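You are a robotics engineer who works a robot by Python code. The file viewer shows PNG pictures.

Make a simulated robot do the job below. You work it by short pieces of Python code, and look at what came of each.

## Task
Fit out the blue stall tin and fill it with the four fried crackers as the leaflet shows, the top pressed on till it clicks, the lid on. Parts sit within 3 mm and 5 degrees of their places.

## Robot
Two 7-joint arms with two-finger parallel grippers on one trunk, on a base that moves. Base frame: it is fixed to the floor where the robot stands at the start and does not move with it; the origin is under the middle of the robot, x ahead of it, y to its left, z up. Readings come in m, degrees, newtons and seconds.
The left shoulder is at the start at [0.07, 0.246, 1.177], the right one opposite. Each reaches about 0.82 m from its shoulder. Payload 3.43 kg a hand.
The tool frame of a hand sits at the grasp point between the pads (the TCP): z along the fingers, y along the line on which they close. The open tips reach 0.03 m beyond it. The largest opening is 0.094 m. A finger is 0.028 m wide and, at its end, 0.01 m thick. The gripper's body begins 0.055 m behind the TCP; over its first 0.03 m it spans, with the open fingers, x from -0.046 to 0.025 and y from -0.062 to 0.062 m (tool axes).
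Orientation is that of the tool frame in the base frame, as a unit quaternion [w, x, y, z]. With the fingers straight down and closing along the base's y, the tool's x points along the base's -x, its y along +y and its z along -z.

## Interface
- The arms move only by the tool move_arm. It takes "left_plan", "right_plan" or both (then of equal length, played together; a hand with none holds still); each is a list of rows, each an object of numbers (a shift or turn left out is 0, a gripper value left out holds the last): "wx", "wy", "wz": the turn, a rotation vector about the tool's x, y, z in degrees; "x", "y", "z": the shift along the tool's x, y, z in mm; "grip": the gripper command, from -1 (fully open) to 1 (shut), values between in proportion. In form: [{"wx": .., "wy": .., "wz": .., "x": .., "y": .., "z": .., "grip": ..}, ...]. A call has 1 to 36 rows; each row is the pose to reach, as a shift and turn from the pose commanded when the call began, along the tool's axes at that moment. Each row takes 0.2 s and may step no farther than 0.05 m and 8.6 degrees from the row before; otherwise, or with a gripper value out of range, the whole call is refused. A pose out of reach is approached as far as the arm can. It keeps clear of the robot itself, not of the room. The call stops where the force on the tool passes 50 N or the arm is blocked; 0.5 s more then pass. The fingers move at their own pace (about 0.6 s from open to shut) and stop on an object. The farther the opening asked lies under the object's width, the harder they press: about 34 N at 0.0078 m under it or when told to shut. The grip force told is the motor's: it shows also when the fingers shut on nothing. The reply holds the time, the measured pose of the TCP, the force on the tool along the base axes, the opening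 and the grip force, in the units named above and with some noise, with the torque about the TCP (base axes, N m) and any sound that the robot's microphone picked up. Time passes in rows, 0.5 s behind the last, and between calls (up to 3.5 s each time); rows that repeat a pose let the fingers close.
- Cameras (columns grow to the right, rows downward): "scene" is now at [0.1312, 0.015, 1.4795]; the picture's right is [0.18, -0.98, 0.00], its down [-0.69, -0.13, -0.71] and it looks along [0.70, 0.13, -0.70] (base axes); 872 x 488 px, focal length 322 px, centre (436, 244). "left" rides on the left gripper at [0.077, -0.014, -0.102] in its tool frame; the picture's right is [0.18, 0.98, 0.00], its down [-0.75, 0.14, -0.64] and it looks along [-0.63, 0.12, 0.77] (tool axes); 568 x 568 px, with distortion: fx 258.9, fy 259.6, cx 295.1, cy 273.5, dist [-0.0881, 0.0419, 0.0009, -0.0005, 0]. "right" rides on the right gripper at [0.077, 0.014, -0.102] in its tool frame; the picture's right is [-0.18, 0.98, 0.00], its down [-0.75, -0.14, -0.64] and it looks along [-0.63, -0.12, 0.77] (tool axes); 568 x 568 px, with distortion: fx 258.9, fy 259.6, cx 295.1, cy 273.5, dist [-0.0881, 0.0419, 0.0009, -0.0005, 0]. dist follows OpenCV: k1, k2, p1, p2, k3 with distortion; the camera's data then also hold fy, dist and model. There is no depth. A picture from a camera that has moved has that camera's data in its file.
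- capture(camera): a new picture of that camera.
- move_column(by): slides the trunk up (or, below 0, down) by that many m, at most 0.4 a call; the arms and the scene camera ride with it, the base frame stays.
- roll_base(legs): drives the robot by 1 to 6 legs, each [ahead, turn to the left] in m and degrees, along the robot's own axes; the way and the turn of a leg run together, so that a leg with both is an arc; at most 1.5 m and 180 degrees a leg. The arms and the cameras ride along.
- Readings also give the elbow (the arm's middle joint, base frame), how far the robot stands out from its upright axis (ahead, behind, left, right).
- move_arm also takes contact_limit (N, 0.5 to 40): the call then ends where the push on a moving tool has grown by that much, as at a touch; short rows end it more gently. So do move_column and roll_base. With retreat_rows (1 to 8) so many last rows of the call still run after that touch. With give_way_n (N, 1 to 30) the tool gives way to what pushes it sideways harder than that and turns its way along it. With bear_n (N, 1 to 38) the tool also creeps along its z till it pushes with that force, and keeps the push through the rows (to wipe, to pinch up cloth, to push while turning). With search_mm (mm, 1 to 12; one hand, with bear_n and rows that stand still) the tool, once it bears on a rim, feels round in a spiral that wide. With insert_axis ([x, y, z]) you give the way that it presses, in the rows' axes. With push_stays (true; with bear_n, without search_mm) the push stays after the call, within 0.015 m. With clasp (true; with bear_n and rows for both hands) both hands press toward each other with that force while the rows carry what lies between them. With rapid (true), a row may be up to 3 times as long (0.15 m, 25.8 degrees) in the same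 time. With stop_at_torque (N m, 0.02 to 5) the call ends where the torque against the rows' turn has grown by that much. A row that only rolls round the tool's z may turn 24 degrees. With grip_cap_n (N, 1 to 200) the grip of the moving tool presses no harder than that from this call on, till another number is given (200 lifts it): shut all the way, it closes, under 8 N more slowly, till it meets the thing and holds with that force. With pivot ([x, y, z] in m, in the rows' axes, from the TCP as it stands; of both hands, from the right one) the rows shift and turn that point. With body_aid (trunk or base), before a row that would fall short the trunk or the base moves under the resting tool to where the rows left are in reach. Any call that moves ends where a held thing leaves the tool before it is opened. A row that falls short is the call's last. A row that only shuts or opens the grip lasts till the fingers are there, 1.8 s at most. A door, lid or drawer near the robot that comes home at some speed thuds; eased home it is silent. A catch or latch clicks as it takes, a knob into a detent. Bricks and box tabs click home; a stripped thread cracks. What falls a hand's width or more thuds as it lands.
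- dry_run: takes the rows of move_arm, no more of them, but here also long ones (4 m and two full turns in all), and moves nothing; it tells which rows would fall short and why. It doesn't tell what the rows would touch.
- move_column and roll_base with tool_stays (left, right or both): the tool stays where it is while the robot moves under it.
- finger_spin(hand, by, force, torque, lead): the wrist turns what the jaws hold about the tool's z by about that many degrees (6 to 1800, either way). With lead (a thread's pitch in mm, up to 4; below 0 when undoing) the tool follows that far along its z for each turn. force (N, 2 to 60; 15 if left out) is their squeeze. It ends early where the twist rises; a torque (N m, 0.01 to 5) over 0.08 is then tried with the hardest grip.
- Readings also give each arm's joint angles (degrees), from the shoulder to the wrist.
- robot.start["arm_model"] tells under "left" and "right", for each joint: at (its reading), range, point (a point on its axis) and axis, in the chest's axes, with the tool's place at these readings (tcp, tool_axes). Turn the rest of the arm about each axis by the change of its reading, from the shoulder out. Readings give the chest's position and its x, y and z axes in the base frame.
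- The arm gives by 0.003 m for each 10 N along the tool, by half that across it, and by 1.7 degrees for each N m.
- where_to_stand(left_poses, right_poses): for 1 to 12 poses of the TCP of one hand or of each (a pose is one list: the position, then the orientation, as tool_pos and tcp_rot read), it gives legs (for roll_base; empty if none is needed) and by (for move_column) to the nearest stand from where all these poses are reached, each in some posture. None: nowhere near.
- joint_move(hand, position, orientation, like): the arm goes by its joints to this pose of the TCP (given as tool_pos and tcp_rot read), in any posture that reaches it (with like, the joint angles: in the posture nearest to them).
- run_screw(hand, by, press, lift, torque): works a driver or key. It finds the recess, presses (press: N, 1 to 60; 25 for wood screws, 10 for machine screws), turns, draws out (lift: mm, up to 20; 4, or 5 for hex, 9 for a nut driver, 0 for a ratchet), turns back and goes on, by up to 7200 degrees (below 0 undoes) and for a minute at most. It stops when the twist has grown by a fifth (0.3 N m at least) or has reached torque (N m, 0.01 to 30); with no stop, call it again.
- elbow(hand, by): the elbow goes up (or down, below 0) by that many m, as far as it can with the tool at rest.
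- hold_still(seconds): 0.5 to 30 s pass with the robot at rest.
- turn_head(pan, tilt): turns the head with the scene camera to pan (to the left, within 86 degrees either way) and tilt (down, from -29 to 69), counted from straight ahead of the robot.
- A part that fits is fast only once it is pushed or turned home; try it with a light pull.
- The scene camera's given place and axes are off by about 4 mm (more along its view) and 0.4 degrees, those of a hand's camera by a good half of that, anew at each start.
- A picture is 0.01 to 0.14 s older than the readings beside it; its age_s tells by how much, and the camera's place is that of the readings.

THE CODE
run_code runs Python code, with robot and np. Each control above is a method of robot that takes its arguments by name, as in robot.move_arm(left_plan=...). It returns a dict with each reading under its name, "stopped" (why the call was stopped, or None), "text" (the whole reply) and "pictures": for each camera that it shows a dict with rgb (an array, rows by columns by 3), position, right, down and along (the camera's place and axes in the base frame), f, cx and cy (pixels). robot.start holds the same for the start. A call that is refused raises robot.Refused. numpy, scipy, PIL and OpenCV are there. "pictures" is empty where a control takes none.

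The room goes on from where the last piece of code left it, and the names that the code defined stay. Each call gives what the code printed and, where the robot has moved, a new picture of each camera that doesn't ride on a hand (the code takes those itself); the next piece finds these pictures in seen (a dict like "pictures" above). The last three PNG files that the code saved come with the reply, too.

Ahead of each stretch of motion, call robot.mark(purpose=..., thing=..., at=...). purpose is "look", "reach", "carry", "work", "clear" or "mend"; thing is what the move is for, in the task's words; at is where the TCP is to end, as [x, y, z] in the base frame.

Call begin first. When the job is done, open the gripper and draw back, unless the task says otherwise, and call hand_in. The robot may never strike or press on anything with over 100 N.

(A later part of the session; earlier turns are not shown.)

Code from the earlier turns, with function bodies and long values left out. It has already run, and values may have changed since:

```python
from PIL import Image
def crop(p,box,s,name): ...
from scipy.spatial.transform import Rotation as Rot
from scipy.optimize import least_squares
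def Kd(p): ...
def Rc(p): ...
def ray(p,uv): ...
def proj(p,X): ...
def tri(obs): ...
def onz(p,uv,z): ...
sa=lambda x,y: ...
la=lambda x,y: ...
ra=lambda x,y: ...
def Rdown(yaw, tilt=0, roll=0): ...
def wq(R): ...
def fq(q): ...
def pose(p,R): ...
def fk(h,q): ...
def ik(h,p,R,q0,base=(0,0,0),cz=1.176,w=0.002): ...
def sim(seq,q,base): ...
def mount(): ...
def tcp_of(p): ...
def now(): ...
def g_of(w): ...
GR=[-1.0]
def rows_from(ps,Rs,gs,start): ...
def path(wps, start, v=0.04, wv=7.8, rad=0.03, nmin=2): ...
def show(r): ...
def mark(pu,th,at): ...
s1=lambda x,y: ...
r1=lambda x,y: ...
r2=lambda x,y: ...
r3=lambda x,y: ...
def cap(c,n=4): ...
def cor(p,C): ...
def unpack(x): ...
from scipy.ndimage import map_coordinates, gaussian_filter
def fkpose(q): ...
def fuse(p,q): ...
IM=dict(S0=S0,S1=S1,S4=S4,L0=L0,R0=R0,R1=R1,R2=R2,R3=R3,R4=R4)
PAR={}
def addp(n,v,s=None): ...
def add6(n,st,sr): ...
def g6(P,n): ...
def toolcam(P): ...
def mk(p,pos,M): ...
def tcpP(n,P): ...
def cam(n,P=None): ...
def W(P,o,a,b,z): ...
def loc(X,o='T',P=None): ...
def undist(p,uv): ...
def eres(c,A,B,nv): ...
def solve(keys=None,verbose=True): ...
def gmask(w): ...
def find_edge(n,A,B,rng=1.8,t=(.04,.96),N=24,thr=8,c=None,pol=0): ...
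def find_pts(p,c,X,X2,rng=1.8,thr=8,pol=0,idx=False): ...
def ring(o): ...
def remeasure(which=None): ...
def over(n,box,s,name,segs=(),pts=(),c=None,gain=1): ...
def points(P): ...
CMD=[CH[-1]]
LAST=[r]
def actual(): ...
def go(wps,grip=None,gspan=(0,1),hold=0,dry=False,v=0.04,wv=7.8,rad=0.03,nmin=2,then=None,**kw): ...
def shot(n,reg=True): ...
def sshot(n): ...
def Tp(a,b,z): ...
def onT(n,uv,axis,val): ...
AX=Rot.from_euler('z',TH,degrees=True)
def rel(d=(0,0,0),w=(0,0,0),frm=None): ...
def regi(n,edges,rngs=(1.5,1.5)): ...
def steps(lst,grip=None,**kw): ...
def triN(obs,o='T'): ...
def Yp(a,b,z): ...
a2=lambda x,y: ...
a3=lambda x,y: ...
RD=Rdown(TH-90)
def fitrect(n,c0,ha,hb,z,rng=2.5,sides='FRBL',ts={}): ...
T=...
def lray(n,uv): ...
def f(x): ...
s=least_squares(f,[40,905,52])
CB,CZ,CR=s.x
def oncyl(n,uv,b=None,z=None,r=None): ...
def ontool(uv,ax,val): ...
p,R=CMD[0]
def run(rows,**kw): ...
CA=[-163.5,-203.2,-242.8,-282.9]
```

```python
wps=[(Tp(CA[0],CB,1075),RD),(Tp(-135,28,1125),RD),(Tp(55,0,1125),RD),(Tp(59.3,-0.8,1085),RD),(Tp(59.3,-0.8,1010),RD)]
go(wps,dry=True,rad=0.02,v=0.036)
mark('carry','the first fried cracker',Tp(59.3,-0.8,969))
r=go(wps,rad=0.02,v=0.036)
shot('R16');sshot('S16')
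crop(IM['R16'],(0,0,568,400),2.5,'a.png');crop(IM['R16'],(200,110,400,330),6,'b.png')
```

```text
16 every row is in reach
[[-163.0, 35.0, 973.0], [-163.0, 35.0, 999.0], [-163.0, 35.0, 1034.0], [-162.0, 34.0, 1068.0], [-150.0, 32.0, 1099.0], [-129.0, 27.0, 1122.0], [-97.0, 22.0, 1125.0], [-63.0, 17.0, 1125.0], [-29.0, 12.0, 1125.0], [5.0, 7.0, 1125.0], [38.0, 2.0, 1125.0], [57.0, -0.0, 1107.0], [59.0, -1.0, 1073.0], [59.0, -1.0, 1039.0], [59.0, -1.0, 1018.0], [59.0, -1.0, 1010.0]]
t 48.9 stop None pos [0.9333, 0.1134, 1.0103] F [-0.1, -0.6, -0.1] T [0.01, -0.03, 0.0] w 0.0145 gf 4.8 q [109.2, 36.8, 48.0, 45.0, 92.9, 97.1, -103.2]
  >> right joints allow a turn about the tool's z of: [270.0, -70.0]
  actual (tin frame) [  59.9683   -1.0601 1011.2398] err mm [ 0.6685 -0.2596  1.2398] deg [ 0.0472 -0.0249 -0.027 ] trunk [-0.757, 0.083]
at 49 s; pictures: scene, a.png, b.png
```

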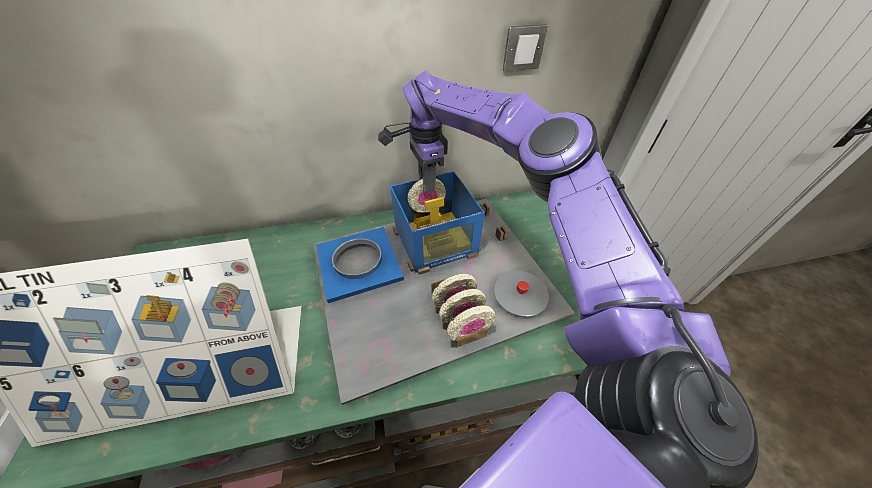

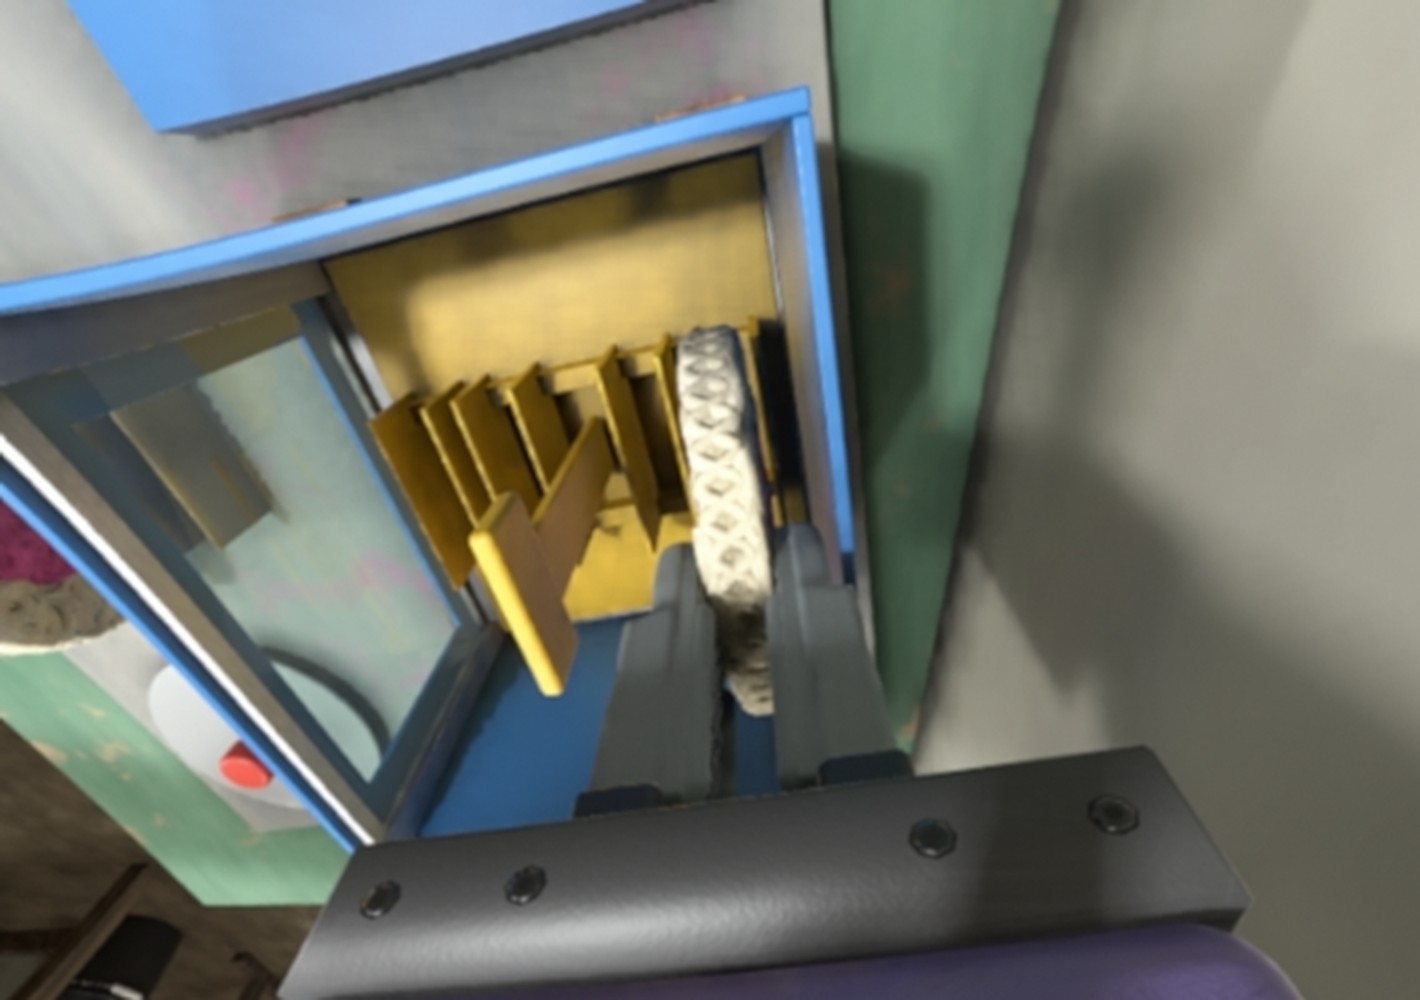

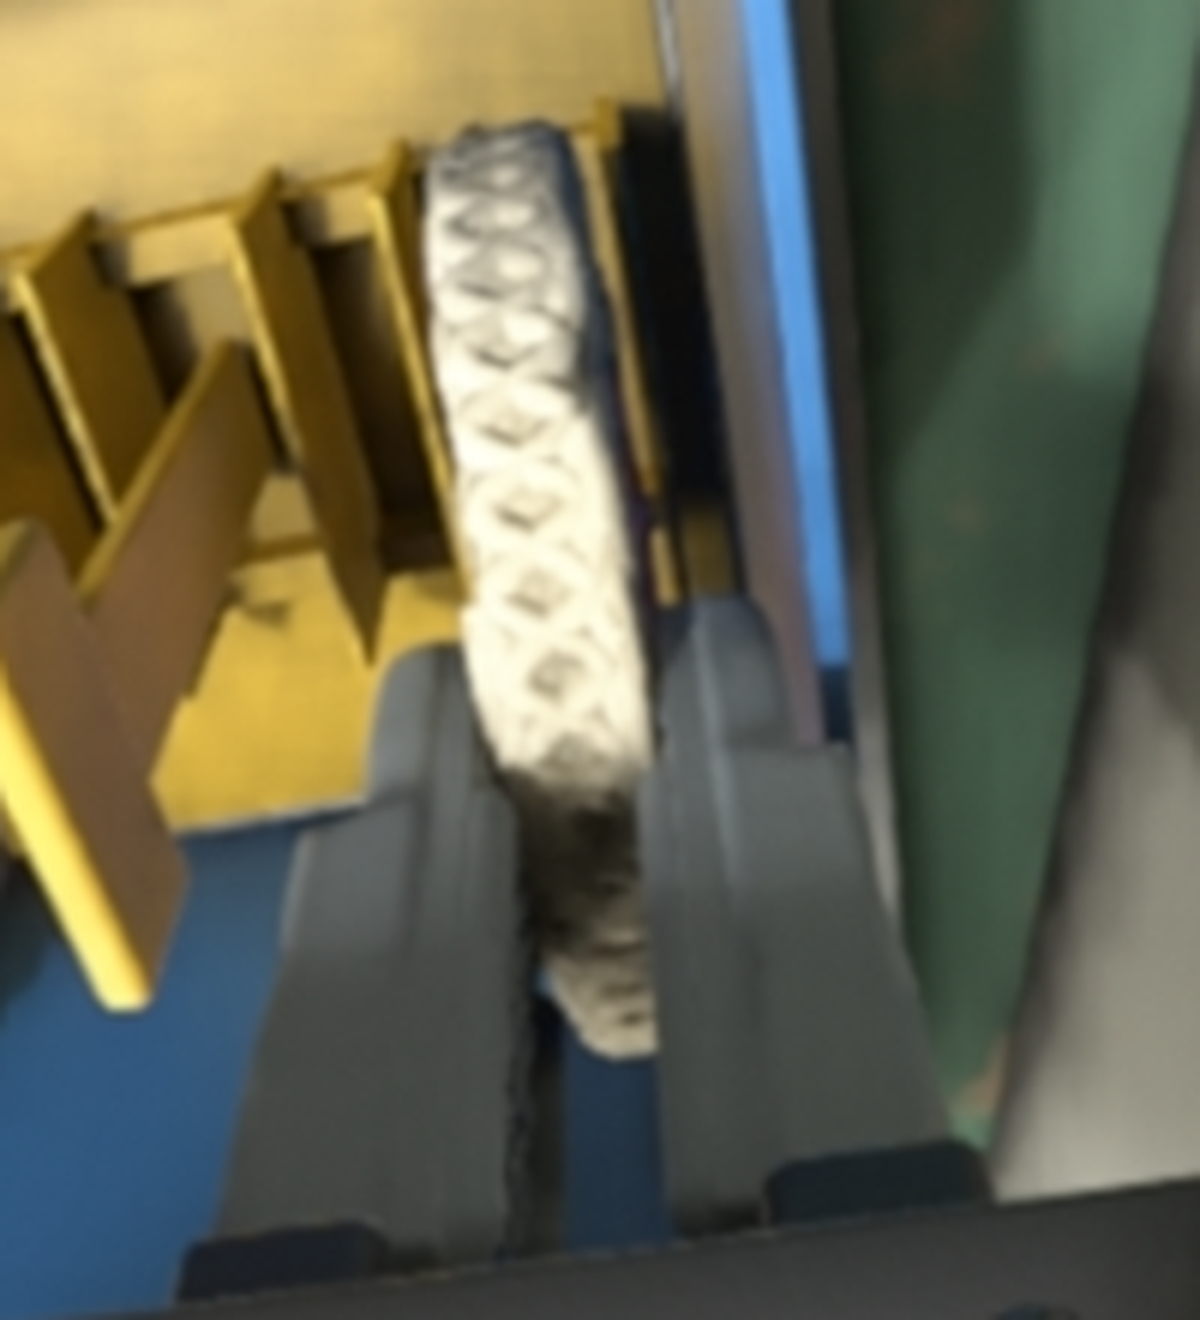

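```python
def prof(n,z,bs=(5,30),ar=(-80,90)):
    c=cam(n);A=np.arange(*ar,0.1);g=IM[n]['rgb'].astype(float);g=g[...,0]+g[...,1];o=[]
    for b in np.linspace(*bs,15):
        uv=proj(c,np.array([Tp(a,b,z) for a in A]))-.5;o.append(map_coordinates(g,[uv[:,1],uv[:,0]],order=3))
    return A,np.mean(o,0)
DIV=np.array([-66.5,-46.3,-35.4,-15.1,15.1,35.4,46.3,66.5])
def dividers(n,off=3.4):
    A,v=prof(n,892.5);res=[]
    for d in DIV:
        m=abs(A-d-off)<2.2;res.append(round(float(A[m][v[m].argmax()]-d),1))
    a,B=tcpP(n,PAR);print('rack offset by divider',res,'tcp',loc(a)*1000,'low',loc(a+B.apply([0,0,.1]))*1000,'yaw',np.degrees((B*RD.inv()).as_rotvec())[2].round(2))
regi('R16',ring('T')+ring('I')+[('OFR','OBR')],rngs=(2.5,1.5,1.5));dividers('R16')
fitrect('R16',(3.4,0),75.4,79.3,856,rng=1.2,sides='FBL',ts=dict(F=(.02,.3),B=(.75,.98)))
print(ontool((200+855/6,110+745/6),0,13.5),ontool((200+298/6,110+828/6),0,13.5))
print('handle',onT('R16',(200+100/6,110+1005/6),2,983),onT('R16',(200+152/6,110+1003/6),2,983),onT('R16',(470/2.5,535/2.5),2,983),onT('R16',(490/2.5,531/2.5),2,983))
```

```text
R16 [ 0.3532 -0.5425 -0.6212  0.1156 -1.028   0.2374] [('TFL', 'TFR', 13, 0.14), ('TBR', 'TBL', 10, 0.02), ('TBL', 'TFL', 19, -0.71), ('IFL', 'IFR', 15, -0.02), ('IBR', 'IBL', 10, 0.01), ('IBL', 'IFL', 19, 0.58), ('OFR', 'OBR', 19, 0.02)]
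rack offset by divider [4.0, 3.9, 4.0, 3.7, 3.5, 3.2, 1.3, 1.3] tcp [  60.0972   -1.6945 1010.6186] low [ 60.2405  -1.6392 910.6187] yaw -0.01
R16 centre [ 4.36 -0.12] yaw 0.04 grow 0.31 {'F': (40, 0.04), 'B': (29, 0.07), 'L': (17, 0.03)}
[13.5 22.5  1.3] [ 13.5 -22.6   2.6]
handle [  0.5637 -22.1724 983.    ] [  6.3897 -23.0237 983.    ] [  2.1507  24.8412 983.    ] [  6.9805  24.8166 983.    ]
at 49 s; pictures: none, as the robot has not moved
```

```python
w=(0,-1.5,0)
r=steps([((-1.3,.25,-2),(0,-.75,0)),((-2.6,.5,-5),w)]+[((-2.6,.5,z),w) for z in (-10,-16,-24,-31,-36,-39,-41,-42.5,-44,-45.5,-47)],contact_limit=2.5)
shot('R17');sshot('S17');regi('R17',ring('T')+ring('I')+[('OFR','OBR')],rngs=(2.5,1.5,1.5));dividers('R17')
crop(IM['R17'],(200,110,400,330),6,'b.png')
```

```text
t 52.0 stop stopped in row 12 (right hand): the force on the tool changed by as much as was asked; the commanded pose now lies on the row's line, as far along as the tool got pos [0.9293, 0.1134, 0.9695] F [0.6, 0.4, 0.0] T [0.02, -0.01, 0.0] w 0.0145 gf 4.8 q [106.2, 39.3, 49.4, 49.5, 93.0, 89.5, -97.6]
  >> right joints allow a turn about the tool's z of: [270.0, -70.0]
  >> stopped in row 12 (right hand): the force on the tool changed by as much as was asked; the commanded pose now lies on the row's line, as far along as the tool got
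  (CMD on line)
  actual (tin frame) [ 57.2159  -0.7494 970.6438] err mm [ 0.5159 -0.4508  0.5156] deg [ 0.0565  0.0524 -0.1145] trunk [-0.757, 0.083]
R17 [-0.1576 -0.0899  0.297  -1.4778 -0.2058  1.2609] [('TFL', 'TFR', 10, -0.01), ('TBR', 'TBL', 9, 0.0), ('TBL', 'TFL', 4, -0.43), ('IBR', 'IBL', 8, 0.0), ('IBL', 'IFL', 14, 0.01), ('OFR', 'OBR', 15, -0.0)]
rack offset by divider [2.6, 2.6, 2.9, 2.8, 2.8, 2.7, 1.3, 2.0] tcp [ 57.0362  -0.7751 970.9408] low [ 59.5274  -0.8251 870.9719] yaw -0.04
at 52 s; pictures: scene, b.png
```

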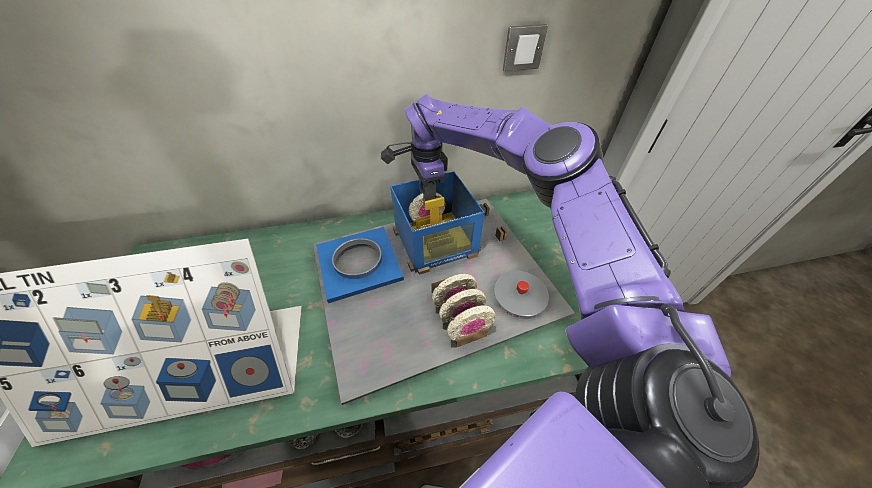

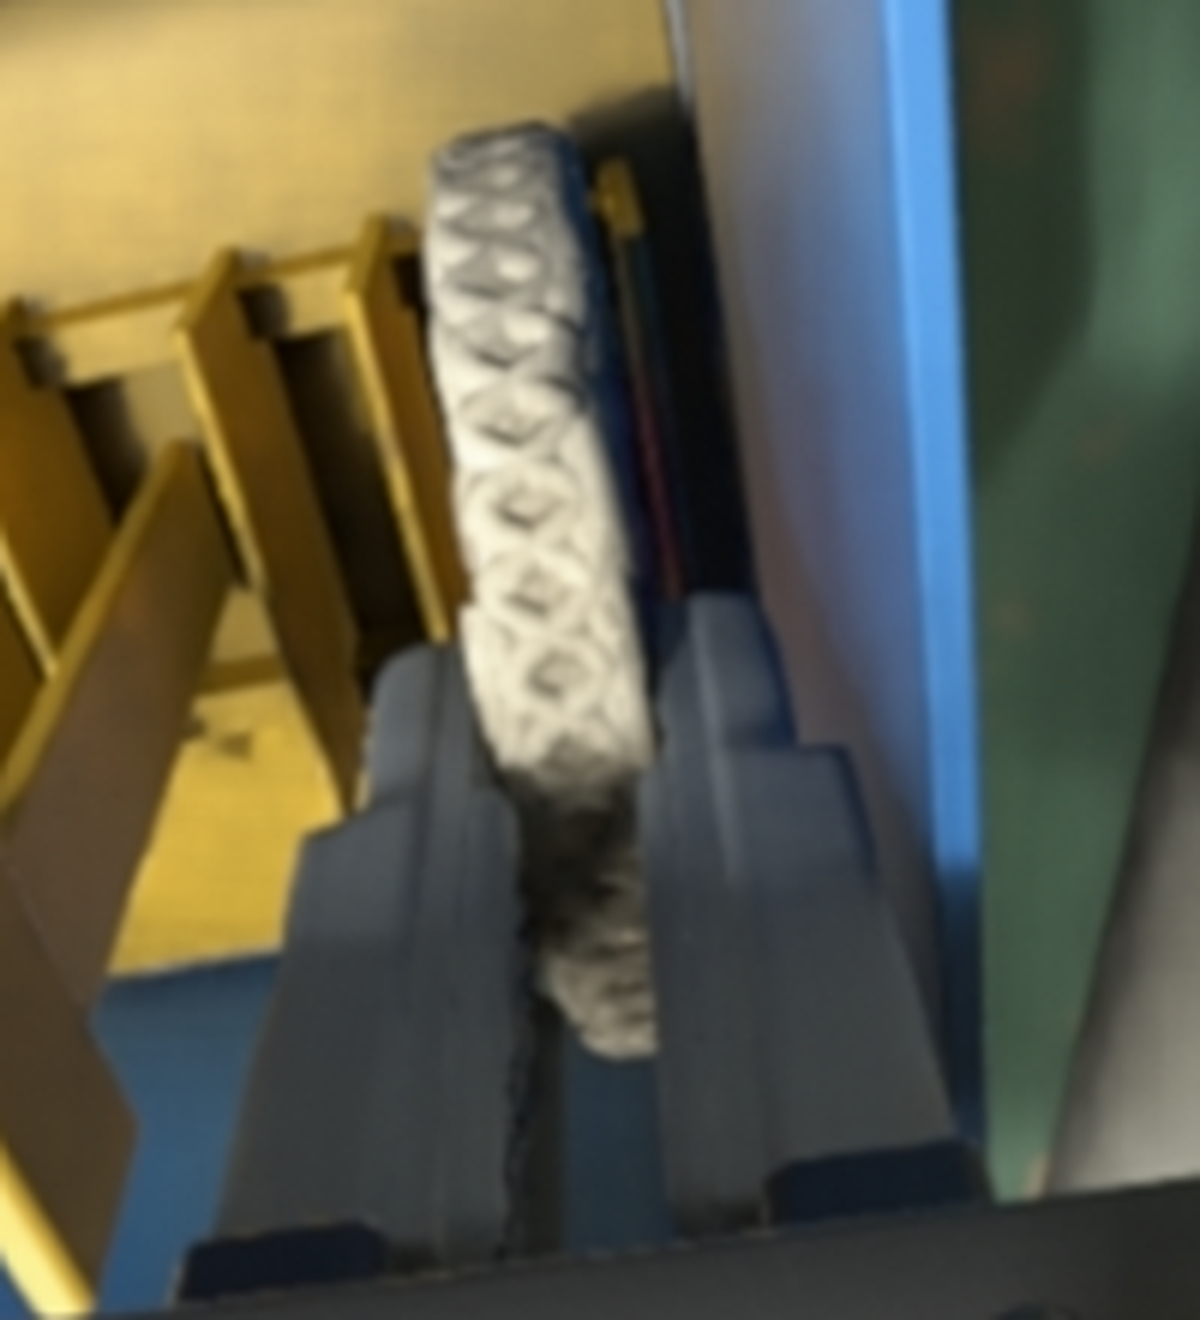

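```python
mark('clear','the first fried cracker',Tp(55,0,1040))
r=run([dict(grip=g_of(0.0188))])
mark('reach','the second fried cracker',Tp(CA[1],CB-41,952))
wps=[rel((-0.3,0,38)),(Tp(50,-1,1044),RD),(Tp(CA[1],CB-40.3,1044),RD),(Tp(CA[1],CB-40.3,951.3),RD)]
r=go(wps,v=0.036,rad=0.022,grip=g_of(0.028),gspan=(0.35,0.6))
shot('R18');sshot('S18')
crop(IM['R18'],(0,0,568,400),2.5,'a.png');crop(IM['S18'],(380,150,520,350),6,'b.png')
```

```text
t 52.5 stop None pos [0.9296, 0.1132, 0.9691] F [0.9, 0.3, 0.5] T [0.01, 0.0, 0.03] w 0.0184 gf 0.1 q [106.1, 39.2, 49.4, 49.4, 93.1, 89.5, -97.6]
  >> right_mean force: [0.03, -0.09, 0.23]
  >> right joints allow a turn about the tool's z of: [270.0, -70.0]
  actual (tin frame) [ 57.2229  -0.4266 970.1216] err mm [ 0.5226 -0.128  -0.0066] deg [ 0.0826  0.0917 -0.1286] trunk [-0.757, 0.083]
t 55.8 stop None pos [0.6908, 0.0122, 0.9516] F [0.2, -0.2, 0.2] T [-0.04, -0.01, 0.01] w 0.0273 gf 0.0 q [147.5, 88.1, 25.6, 126.1, 56.4, 100.4, -67.2]
  >> right joints allow a turn about the tool's z of: [240.0, -100.0]
  actual (tin frame) [-203.1345   -5.2284  951.3499] err mm [0.0652 0.381  0.0499] deg [ 0.1299  0.0315 -0.1019] trunk [-0.757, 0.083]
at 56 s; pictures: scene, a.png, b.png
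```

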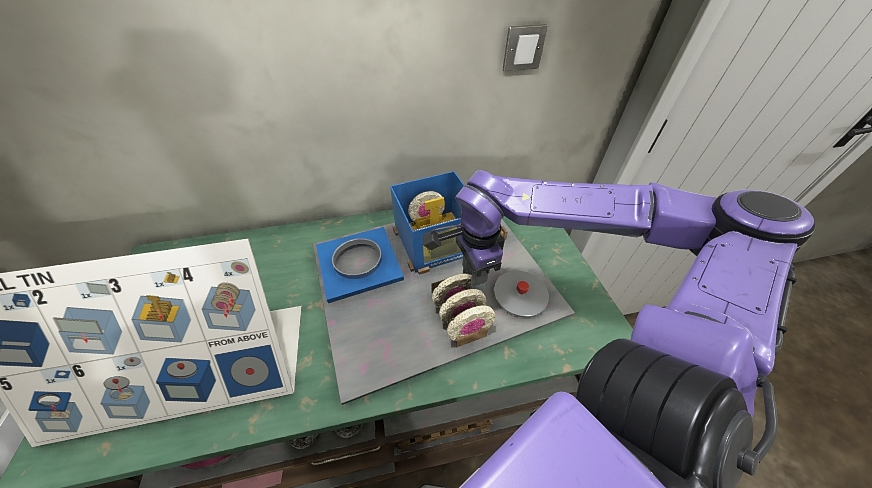

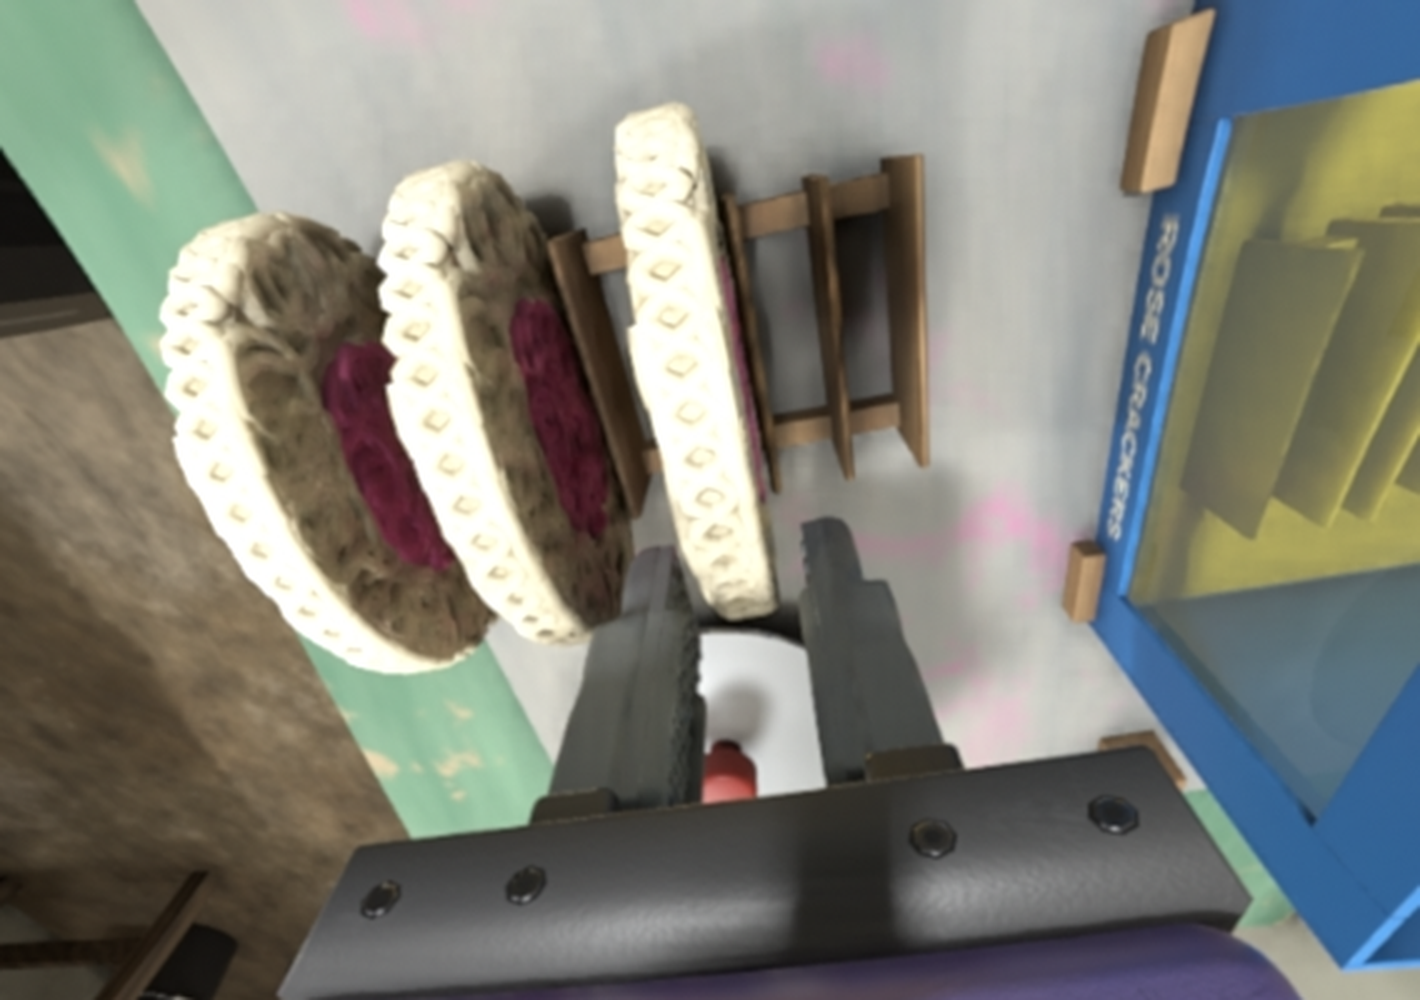

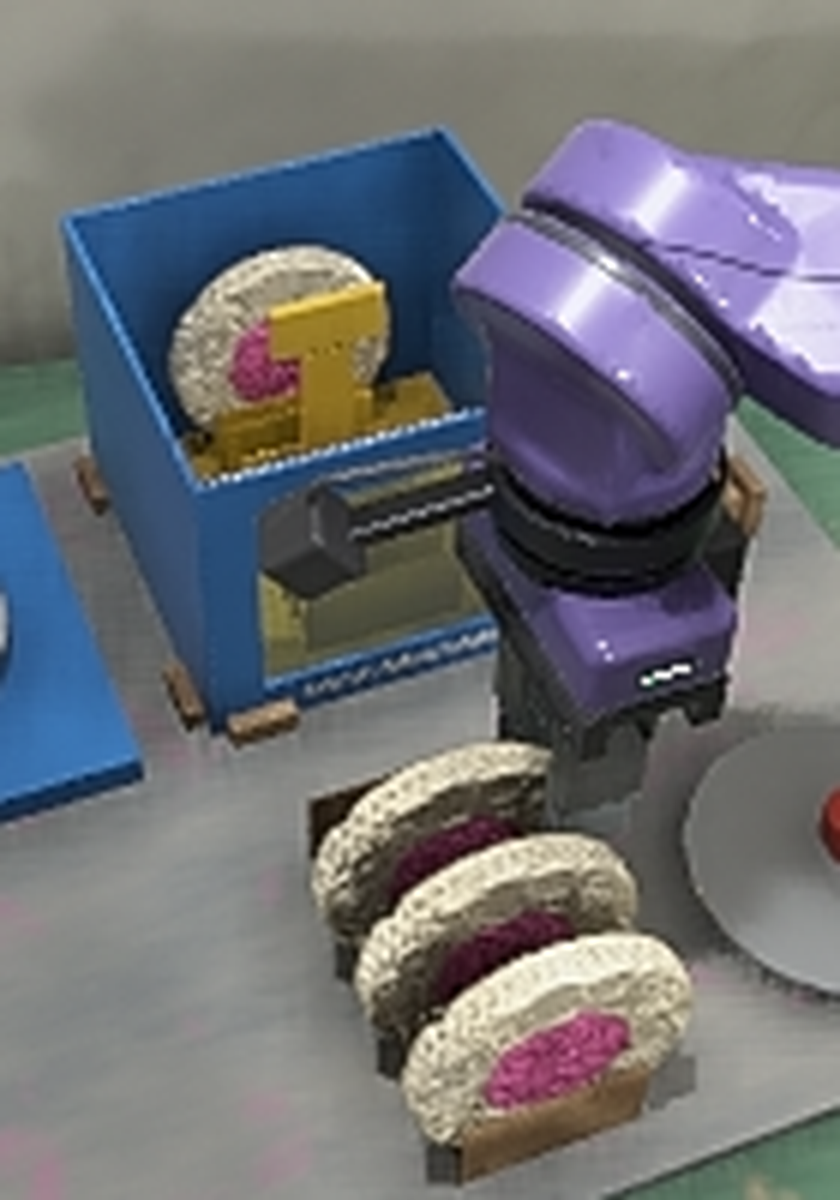

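```python
for pr in [((660,450),(745,440)),((620,200),(700,190)),((692,560),(762,550)),((420,460),(495,450)),((200,480),(272,460))]:print([oncyl('R18',(x/2.5,y/2.5),r=CR-1).round(1) for x,y in pr])
r=run([dict(grip=1.0)],grip_cap_n=10)
shot('R19')
mark('carry','the second fried cracker',Tp(28.6,-40,959))
if 0.013<r['right_gripper_width']<0.017:
    r=go([rel((0,0,45))],v=0.03)
shot('R20')
Image.fromarray(np.hstack([IM[n]['rgb'][20:330,200:400] for n in('R19','R20')])).resize((1400,1085),Image.LANCZOS).save('a.png')
```

```text
[array([-209.3,   40.7,  952.8]), array([-195.9,   39.7,  952.9])]
[array([-208.6,   73.5,  934.3]), array([-196.3,   72.3,  935.7])]
[array([-209.3,   19.6,  950.8]), array([-196.6,   19.1,  950.6])]
[array([-248.3,   46.9,  951.6]), array([-235.4,   45.9,  951.9])]
[array([-288.1,   51.4,  950.3]), array([-273.8,   51.8,  950.1])]
t 57.2 stop None pos [0.6904, 0.012, 0.9519] F [-1.1, -0.3, 0.4] T [-0.01, 0.02, -0.01] w 0.0151 gf 7.3 q [147.6, 88.3, 25.7, 126.2, 56.2, 100.6, -67.3]
  >> right_mean force: [0.08, -0.27, 0.26]
  >> right joints allow a turn about the tool's z of: [240.0, -100.0]
  actual (tin frame) [-203.2124   -5.2193  952.0289] err mm [-0.0127  0.39    0.7289] deg [ 0.1859 -0.0532 -0.0812] trunk [-0.757, 0.083]
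t 58.5 stop None pos [0.6897, 0.0123, 0.9972] F [0.1, 1.0, -0.4] T [-0.02, -0.02, 0.01] w 0.0151 gf 7.1 q [152.1, 89.1, 29.5, 126.5, 55.9, 110.5, -72.2]
  >> right joints allow a turn about the tool's z of: [240.0, -100.0]
  actual (tin frame) [-203.374    -5.7822  996.5856] err mm [-0.1738 -0.173   0.2856] deg [ 0.1203  0.0039 -0.0938] trunk [-0.757, 0.083]
at 59 s; pictures: scene, a.png
```

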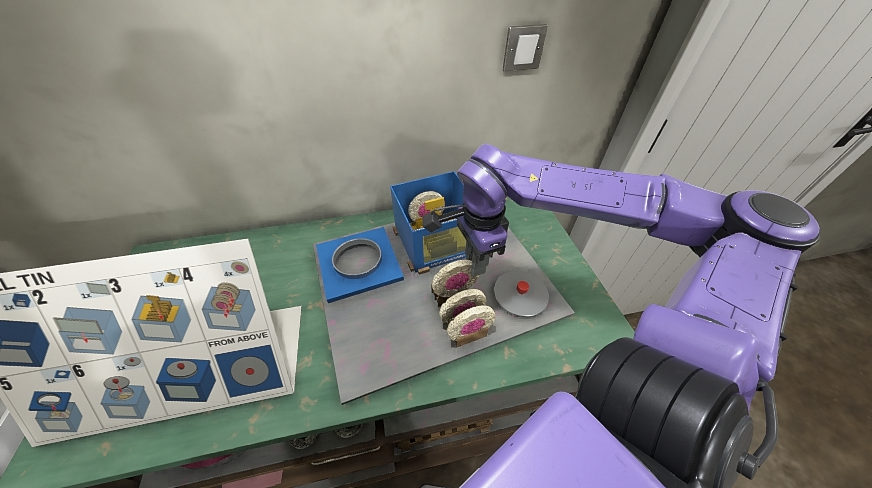

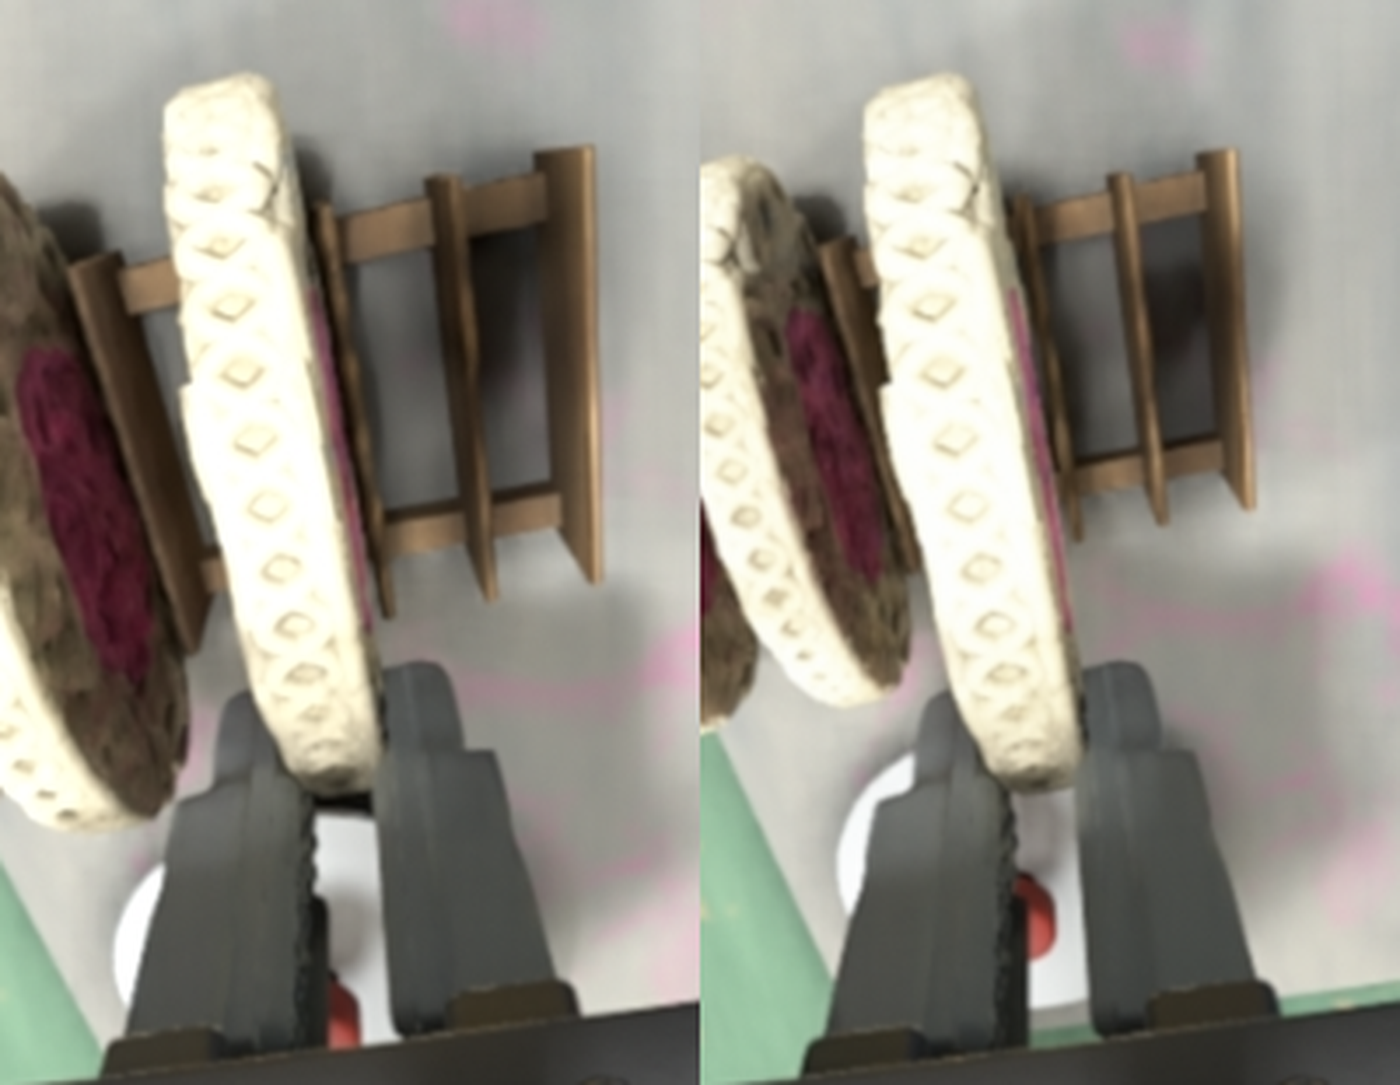

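```python
wps=[(Tp(CA[1],CB-40.3,1060),RD),(Tp(-150,-14,1115),RD),(Tp(24,-40,1115),RD),(Tp(28.1,-40,1078),RD),(Tp(28.1,-40,999),RD)]
r=go(wps,rad=0.02,v=0.036)
shot('R21');regi('R21',ring('T')+ring('I'),rngs=(2.5,1.5,1.5));dividers('R21')
crop(IM['R21'],(100,0,500,340),3.4,'a.png')
```

```text
t 62.2 stop None pos [0.9166, 0.0669, 0.9989] F [-0.1, 0.3, 0.2] T [0.01, 0.04, -0.01] w 0.0151 gf 7.9 q [112.0, 49.8, 52.3, 60.5, 83.8, 95.5, -98.2]
  >> right joints allow a turn about the tool's z of: [270.0, -70.0]
  actual (tin frame) [ 27.926  -39.9048 998.2593] err mm [-0.174   0.0951 -0.7407] deg [ 0.0585 -0.0019 -0.0903] trunk [-0.757, 0.083]
R21 [ 0.3602  0.1247 -0.3209 -0.5969 -0.4789 -0.4495] [('TFL', 'TFR', 15, -0.22), ('TBR', 'TBL', 18, 0.12), ('IFL', 'IFR', 16, 0.04), ('IBR', 'IBL', 17, -0.1)]
rack offset by divider [3.7, 3.9, 4.1, 3.7, 5.6, 1.3, 1.7, 5.6] tcp [ 28.3068 -39.9212 997.9384] low [ 28.3329 -39.8923 897.9385] yaw -0.12
at 62 s; pictures: scene, a.png
```

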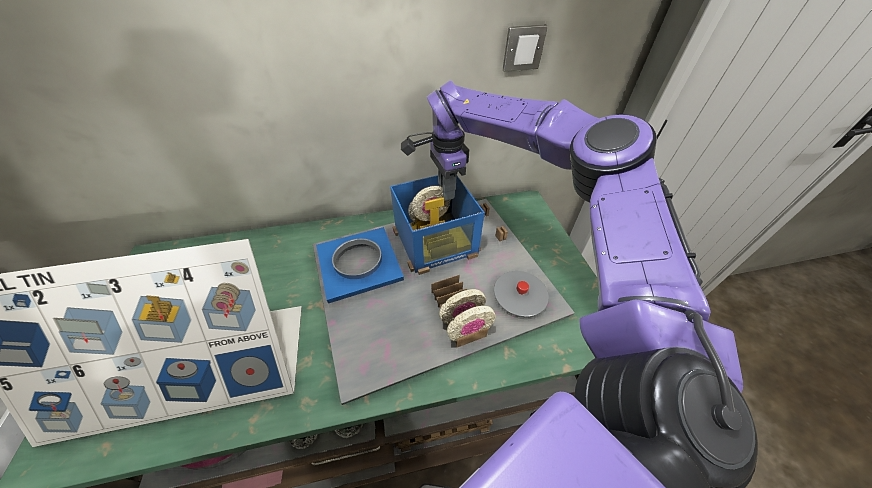

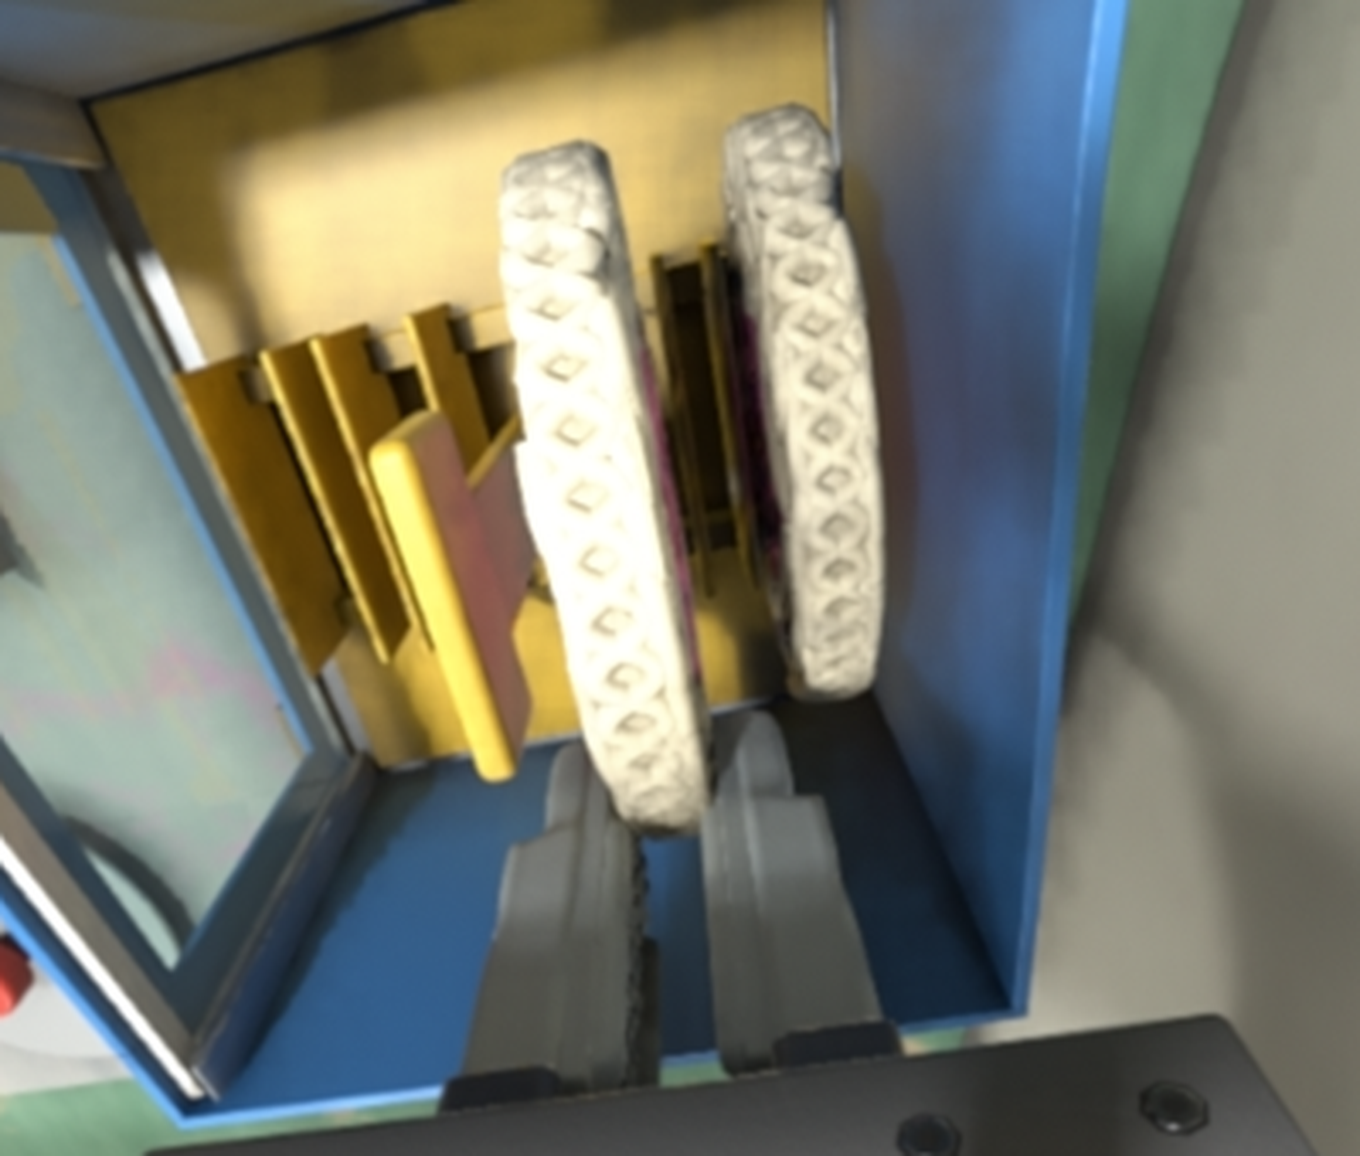

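```python
r=steps([(0.4,0,z) for z in (-3,-7,-12,-19,-26,-32,-35.5,-37.5,-38.7)],contact_limit=2.5)
shot('R22');regi('R22',ring('T')+ring('I'),rngs=(2.5,1.5,1.5));dividers('R22')
crop(IM['R22'],(100,0,500,340),3.4,'a.png')
```

```text
t 64.5 stop None pos [0.9194, 0.0656, 0.9604] F [-0.1, -0.8, -0.4] T [0.01, 0.03, 0.0] w 0.0151 gf 7.7 q [107.2, 49.7, 53.2, 59.8, 85.2, 90.6, -96.4]
  >> right joints allow a turn about the tool's z of: [270.0, -70.0]
  actual (tin frame) [ 28.7865 -40.7666 959.9723] err mm [ 0.2871 -0.7661 -0.3277] deg [ 0.0313 -0.0023 -0.1272] trunk [-0.757, 0.083]
R22 [ 0.3305  0.1166  0.0156  0.1807 -0.002  -0.2274] [('TFL', 'TFR', 9, -0.0), ('TBR', 'TBL', 11, 0.0), ('IFL', 'IFR', 9, -0.01), ('IBR', 'IBL', 8, -0.04)]
rack offset by divider [3.9, 3.8, 3.9, 3.6, 2.3, 4.9, 1.6, 5.6] tcp [ 29.1368 -40.7797 959.9879] low [ 29.1477 -40.7083 859.988 ] yaw -0.14
at 65 s; pictures: scene, a.png
```

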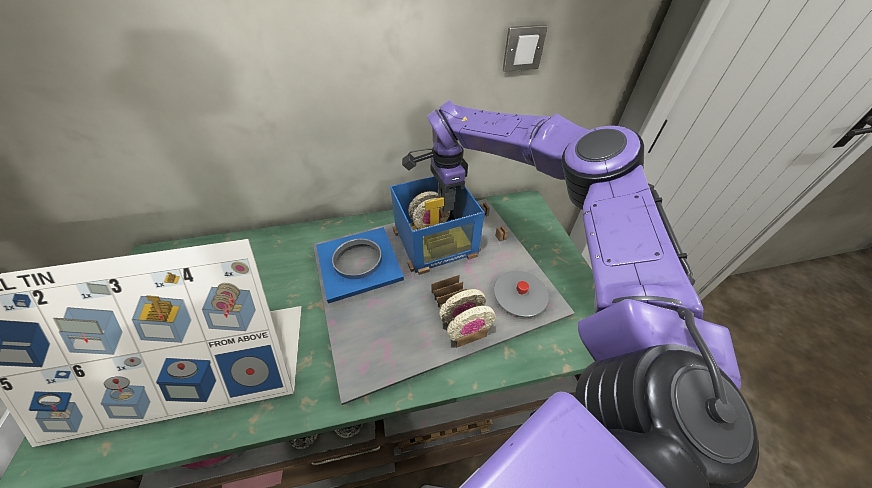

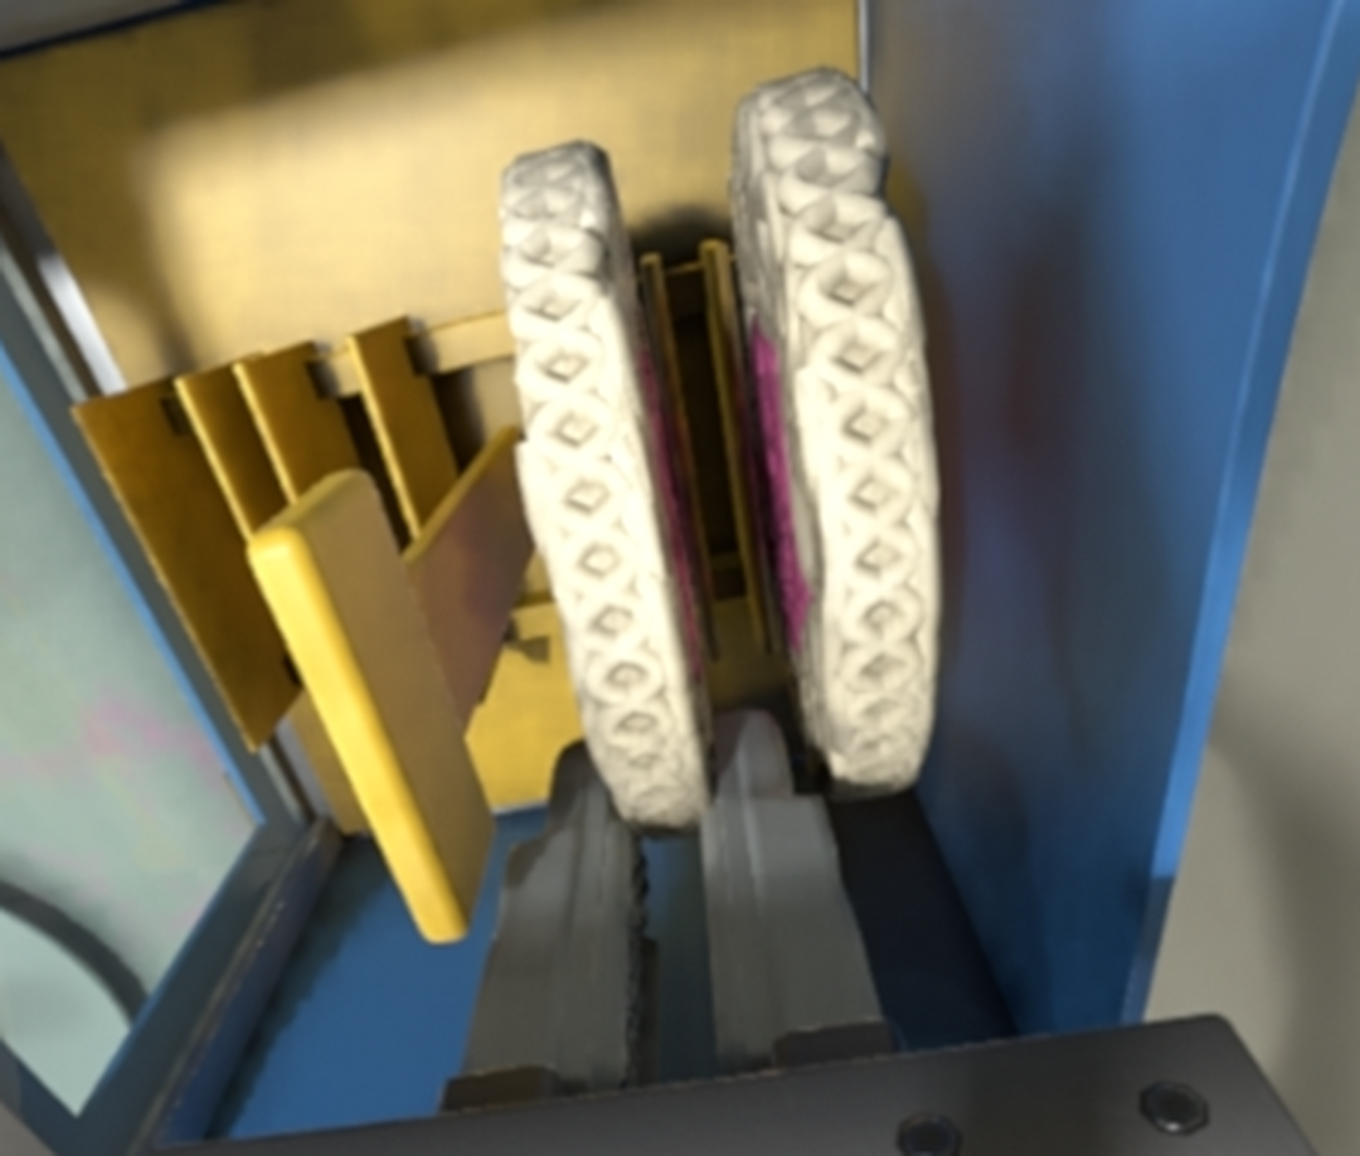

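```python
CA[2]=-242.2;CA[3]=-281.8
mark('clear','the second fried cracker',Tp(28,-42,1040))
r=run([dict(grip=g_of(0.0205))])
shot('R23')
mark('reach','the third fried cracker',Tp(CA[2],CB-40.3,951.3))
wps=[rel((0,-2,40)),(Tp(24,-42,1044),RD),(Tp(CA[2],CB-40.3,1044),RD),(Tp(CA[2],CB-40.3,951.3),RD)]
go(wps,v=0.036,rad=0.022,dry=True)
r=go(wps,v=0.036,rad=0.022,grip=g_of(0.028),gspan=(0.35,0.6))
shot('R24');sshot('S24')
for pr in [((660,450),(745,440))]:print([oncyl('R24',(x/2.5,y/2.5),r=CR-1).round(1) for x,y in pr])
crop(IM['R24'],(0,0,568,400),2.5,'a.png');crop(IM['S24'],(380,150,520,350),6,'b.png')
```

```text
t 65.1 stop None pos [0.9196, 0.0657, 0.9601] F [0.4, 0.0, 0.2] T [0.05, -0.03, 0.01] w 0.0208 gf 0.0 q [107.1, 49.6, 53.2, 59.7, 85.2, 90.6, -96.4]
  >> right_mean force: [0.23, -0.06, -0.05]
  >> right joints allow a turn about the tool's z of: [270.0, -70.0]
  actual (tin frame) [ 28.898  -40.6413 959.4925] err mm [ 0.3984 -0.6407 -0.8075] deg [ 0.0061  0.0231 -0.1278] trunk [-0.757, 0.083]
15 every row is in reach
[[28.0, -41.0, 971.0], [28.0, -42.0, 998.0], [24.0, -42.0, 1031.0], [2.0, -39.0, 1044.0], [-32.0, -34.0, 1044.0], [-67.0, -30.0, 1044.0], [-101.0, -25.0, 1044.0], [-135.0, -20.0, 1044.0], [-169.0, -16.0, 1044.0], [-203.0, -11.0, 1044.0], [-234.0, -7.0, 1040.0], [-242.0, -6.0, 1015.0], [-242.0, -6.0, 980.0], [-242.0, -6.0, 959.0], [-242.0, -6.0, 951.0]]
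t 68.6 stop None pos [0.6536, -0.0029, 0.9519] F [0.7, -0.1, 0.4] T [0.01, 0.02, 0.0] w 0.0262 gf 0.0 q [140.9, 98.9, 34.3, 134.3, 45.6, 111.0, -70.5]
  >> right joints allow a turn about the tool's z of: [270.0, -100.0]
  actual (tin frame) [-242.2301   -5.951   951.3415] err mm [-0.0299 -0.3417  0.0415] deg [ 0.1816  0.0957 -0.1524] trunk [-0.757, 0.083]
[array([-248.4,   40. ,  952.9]), array([-234.9,   39. ,  953. ])]
at 69 s; pictures: scene, a.png, b.png
```

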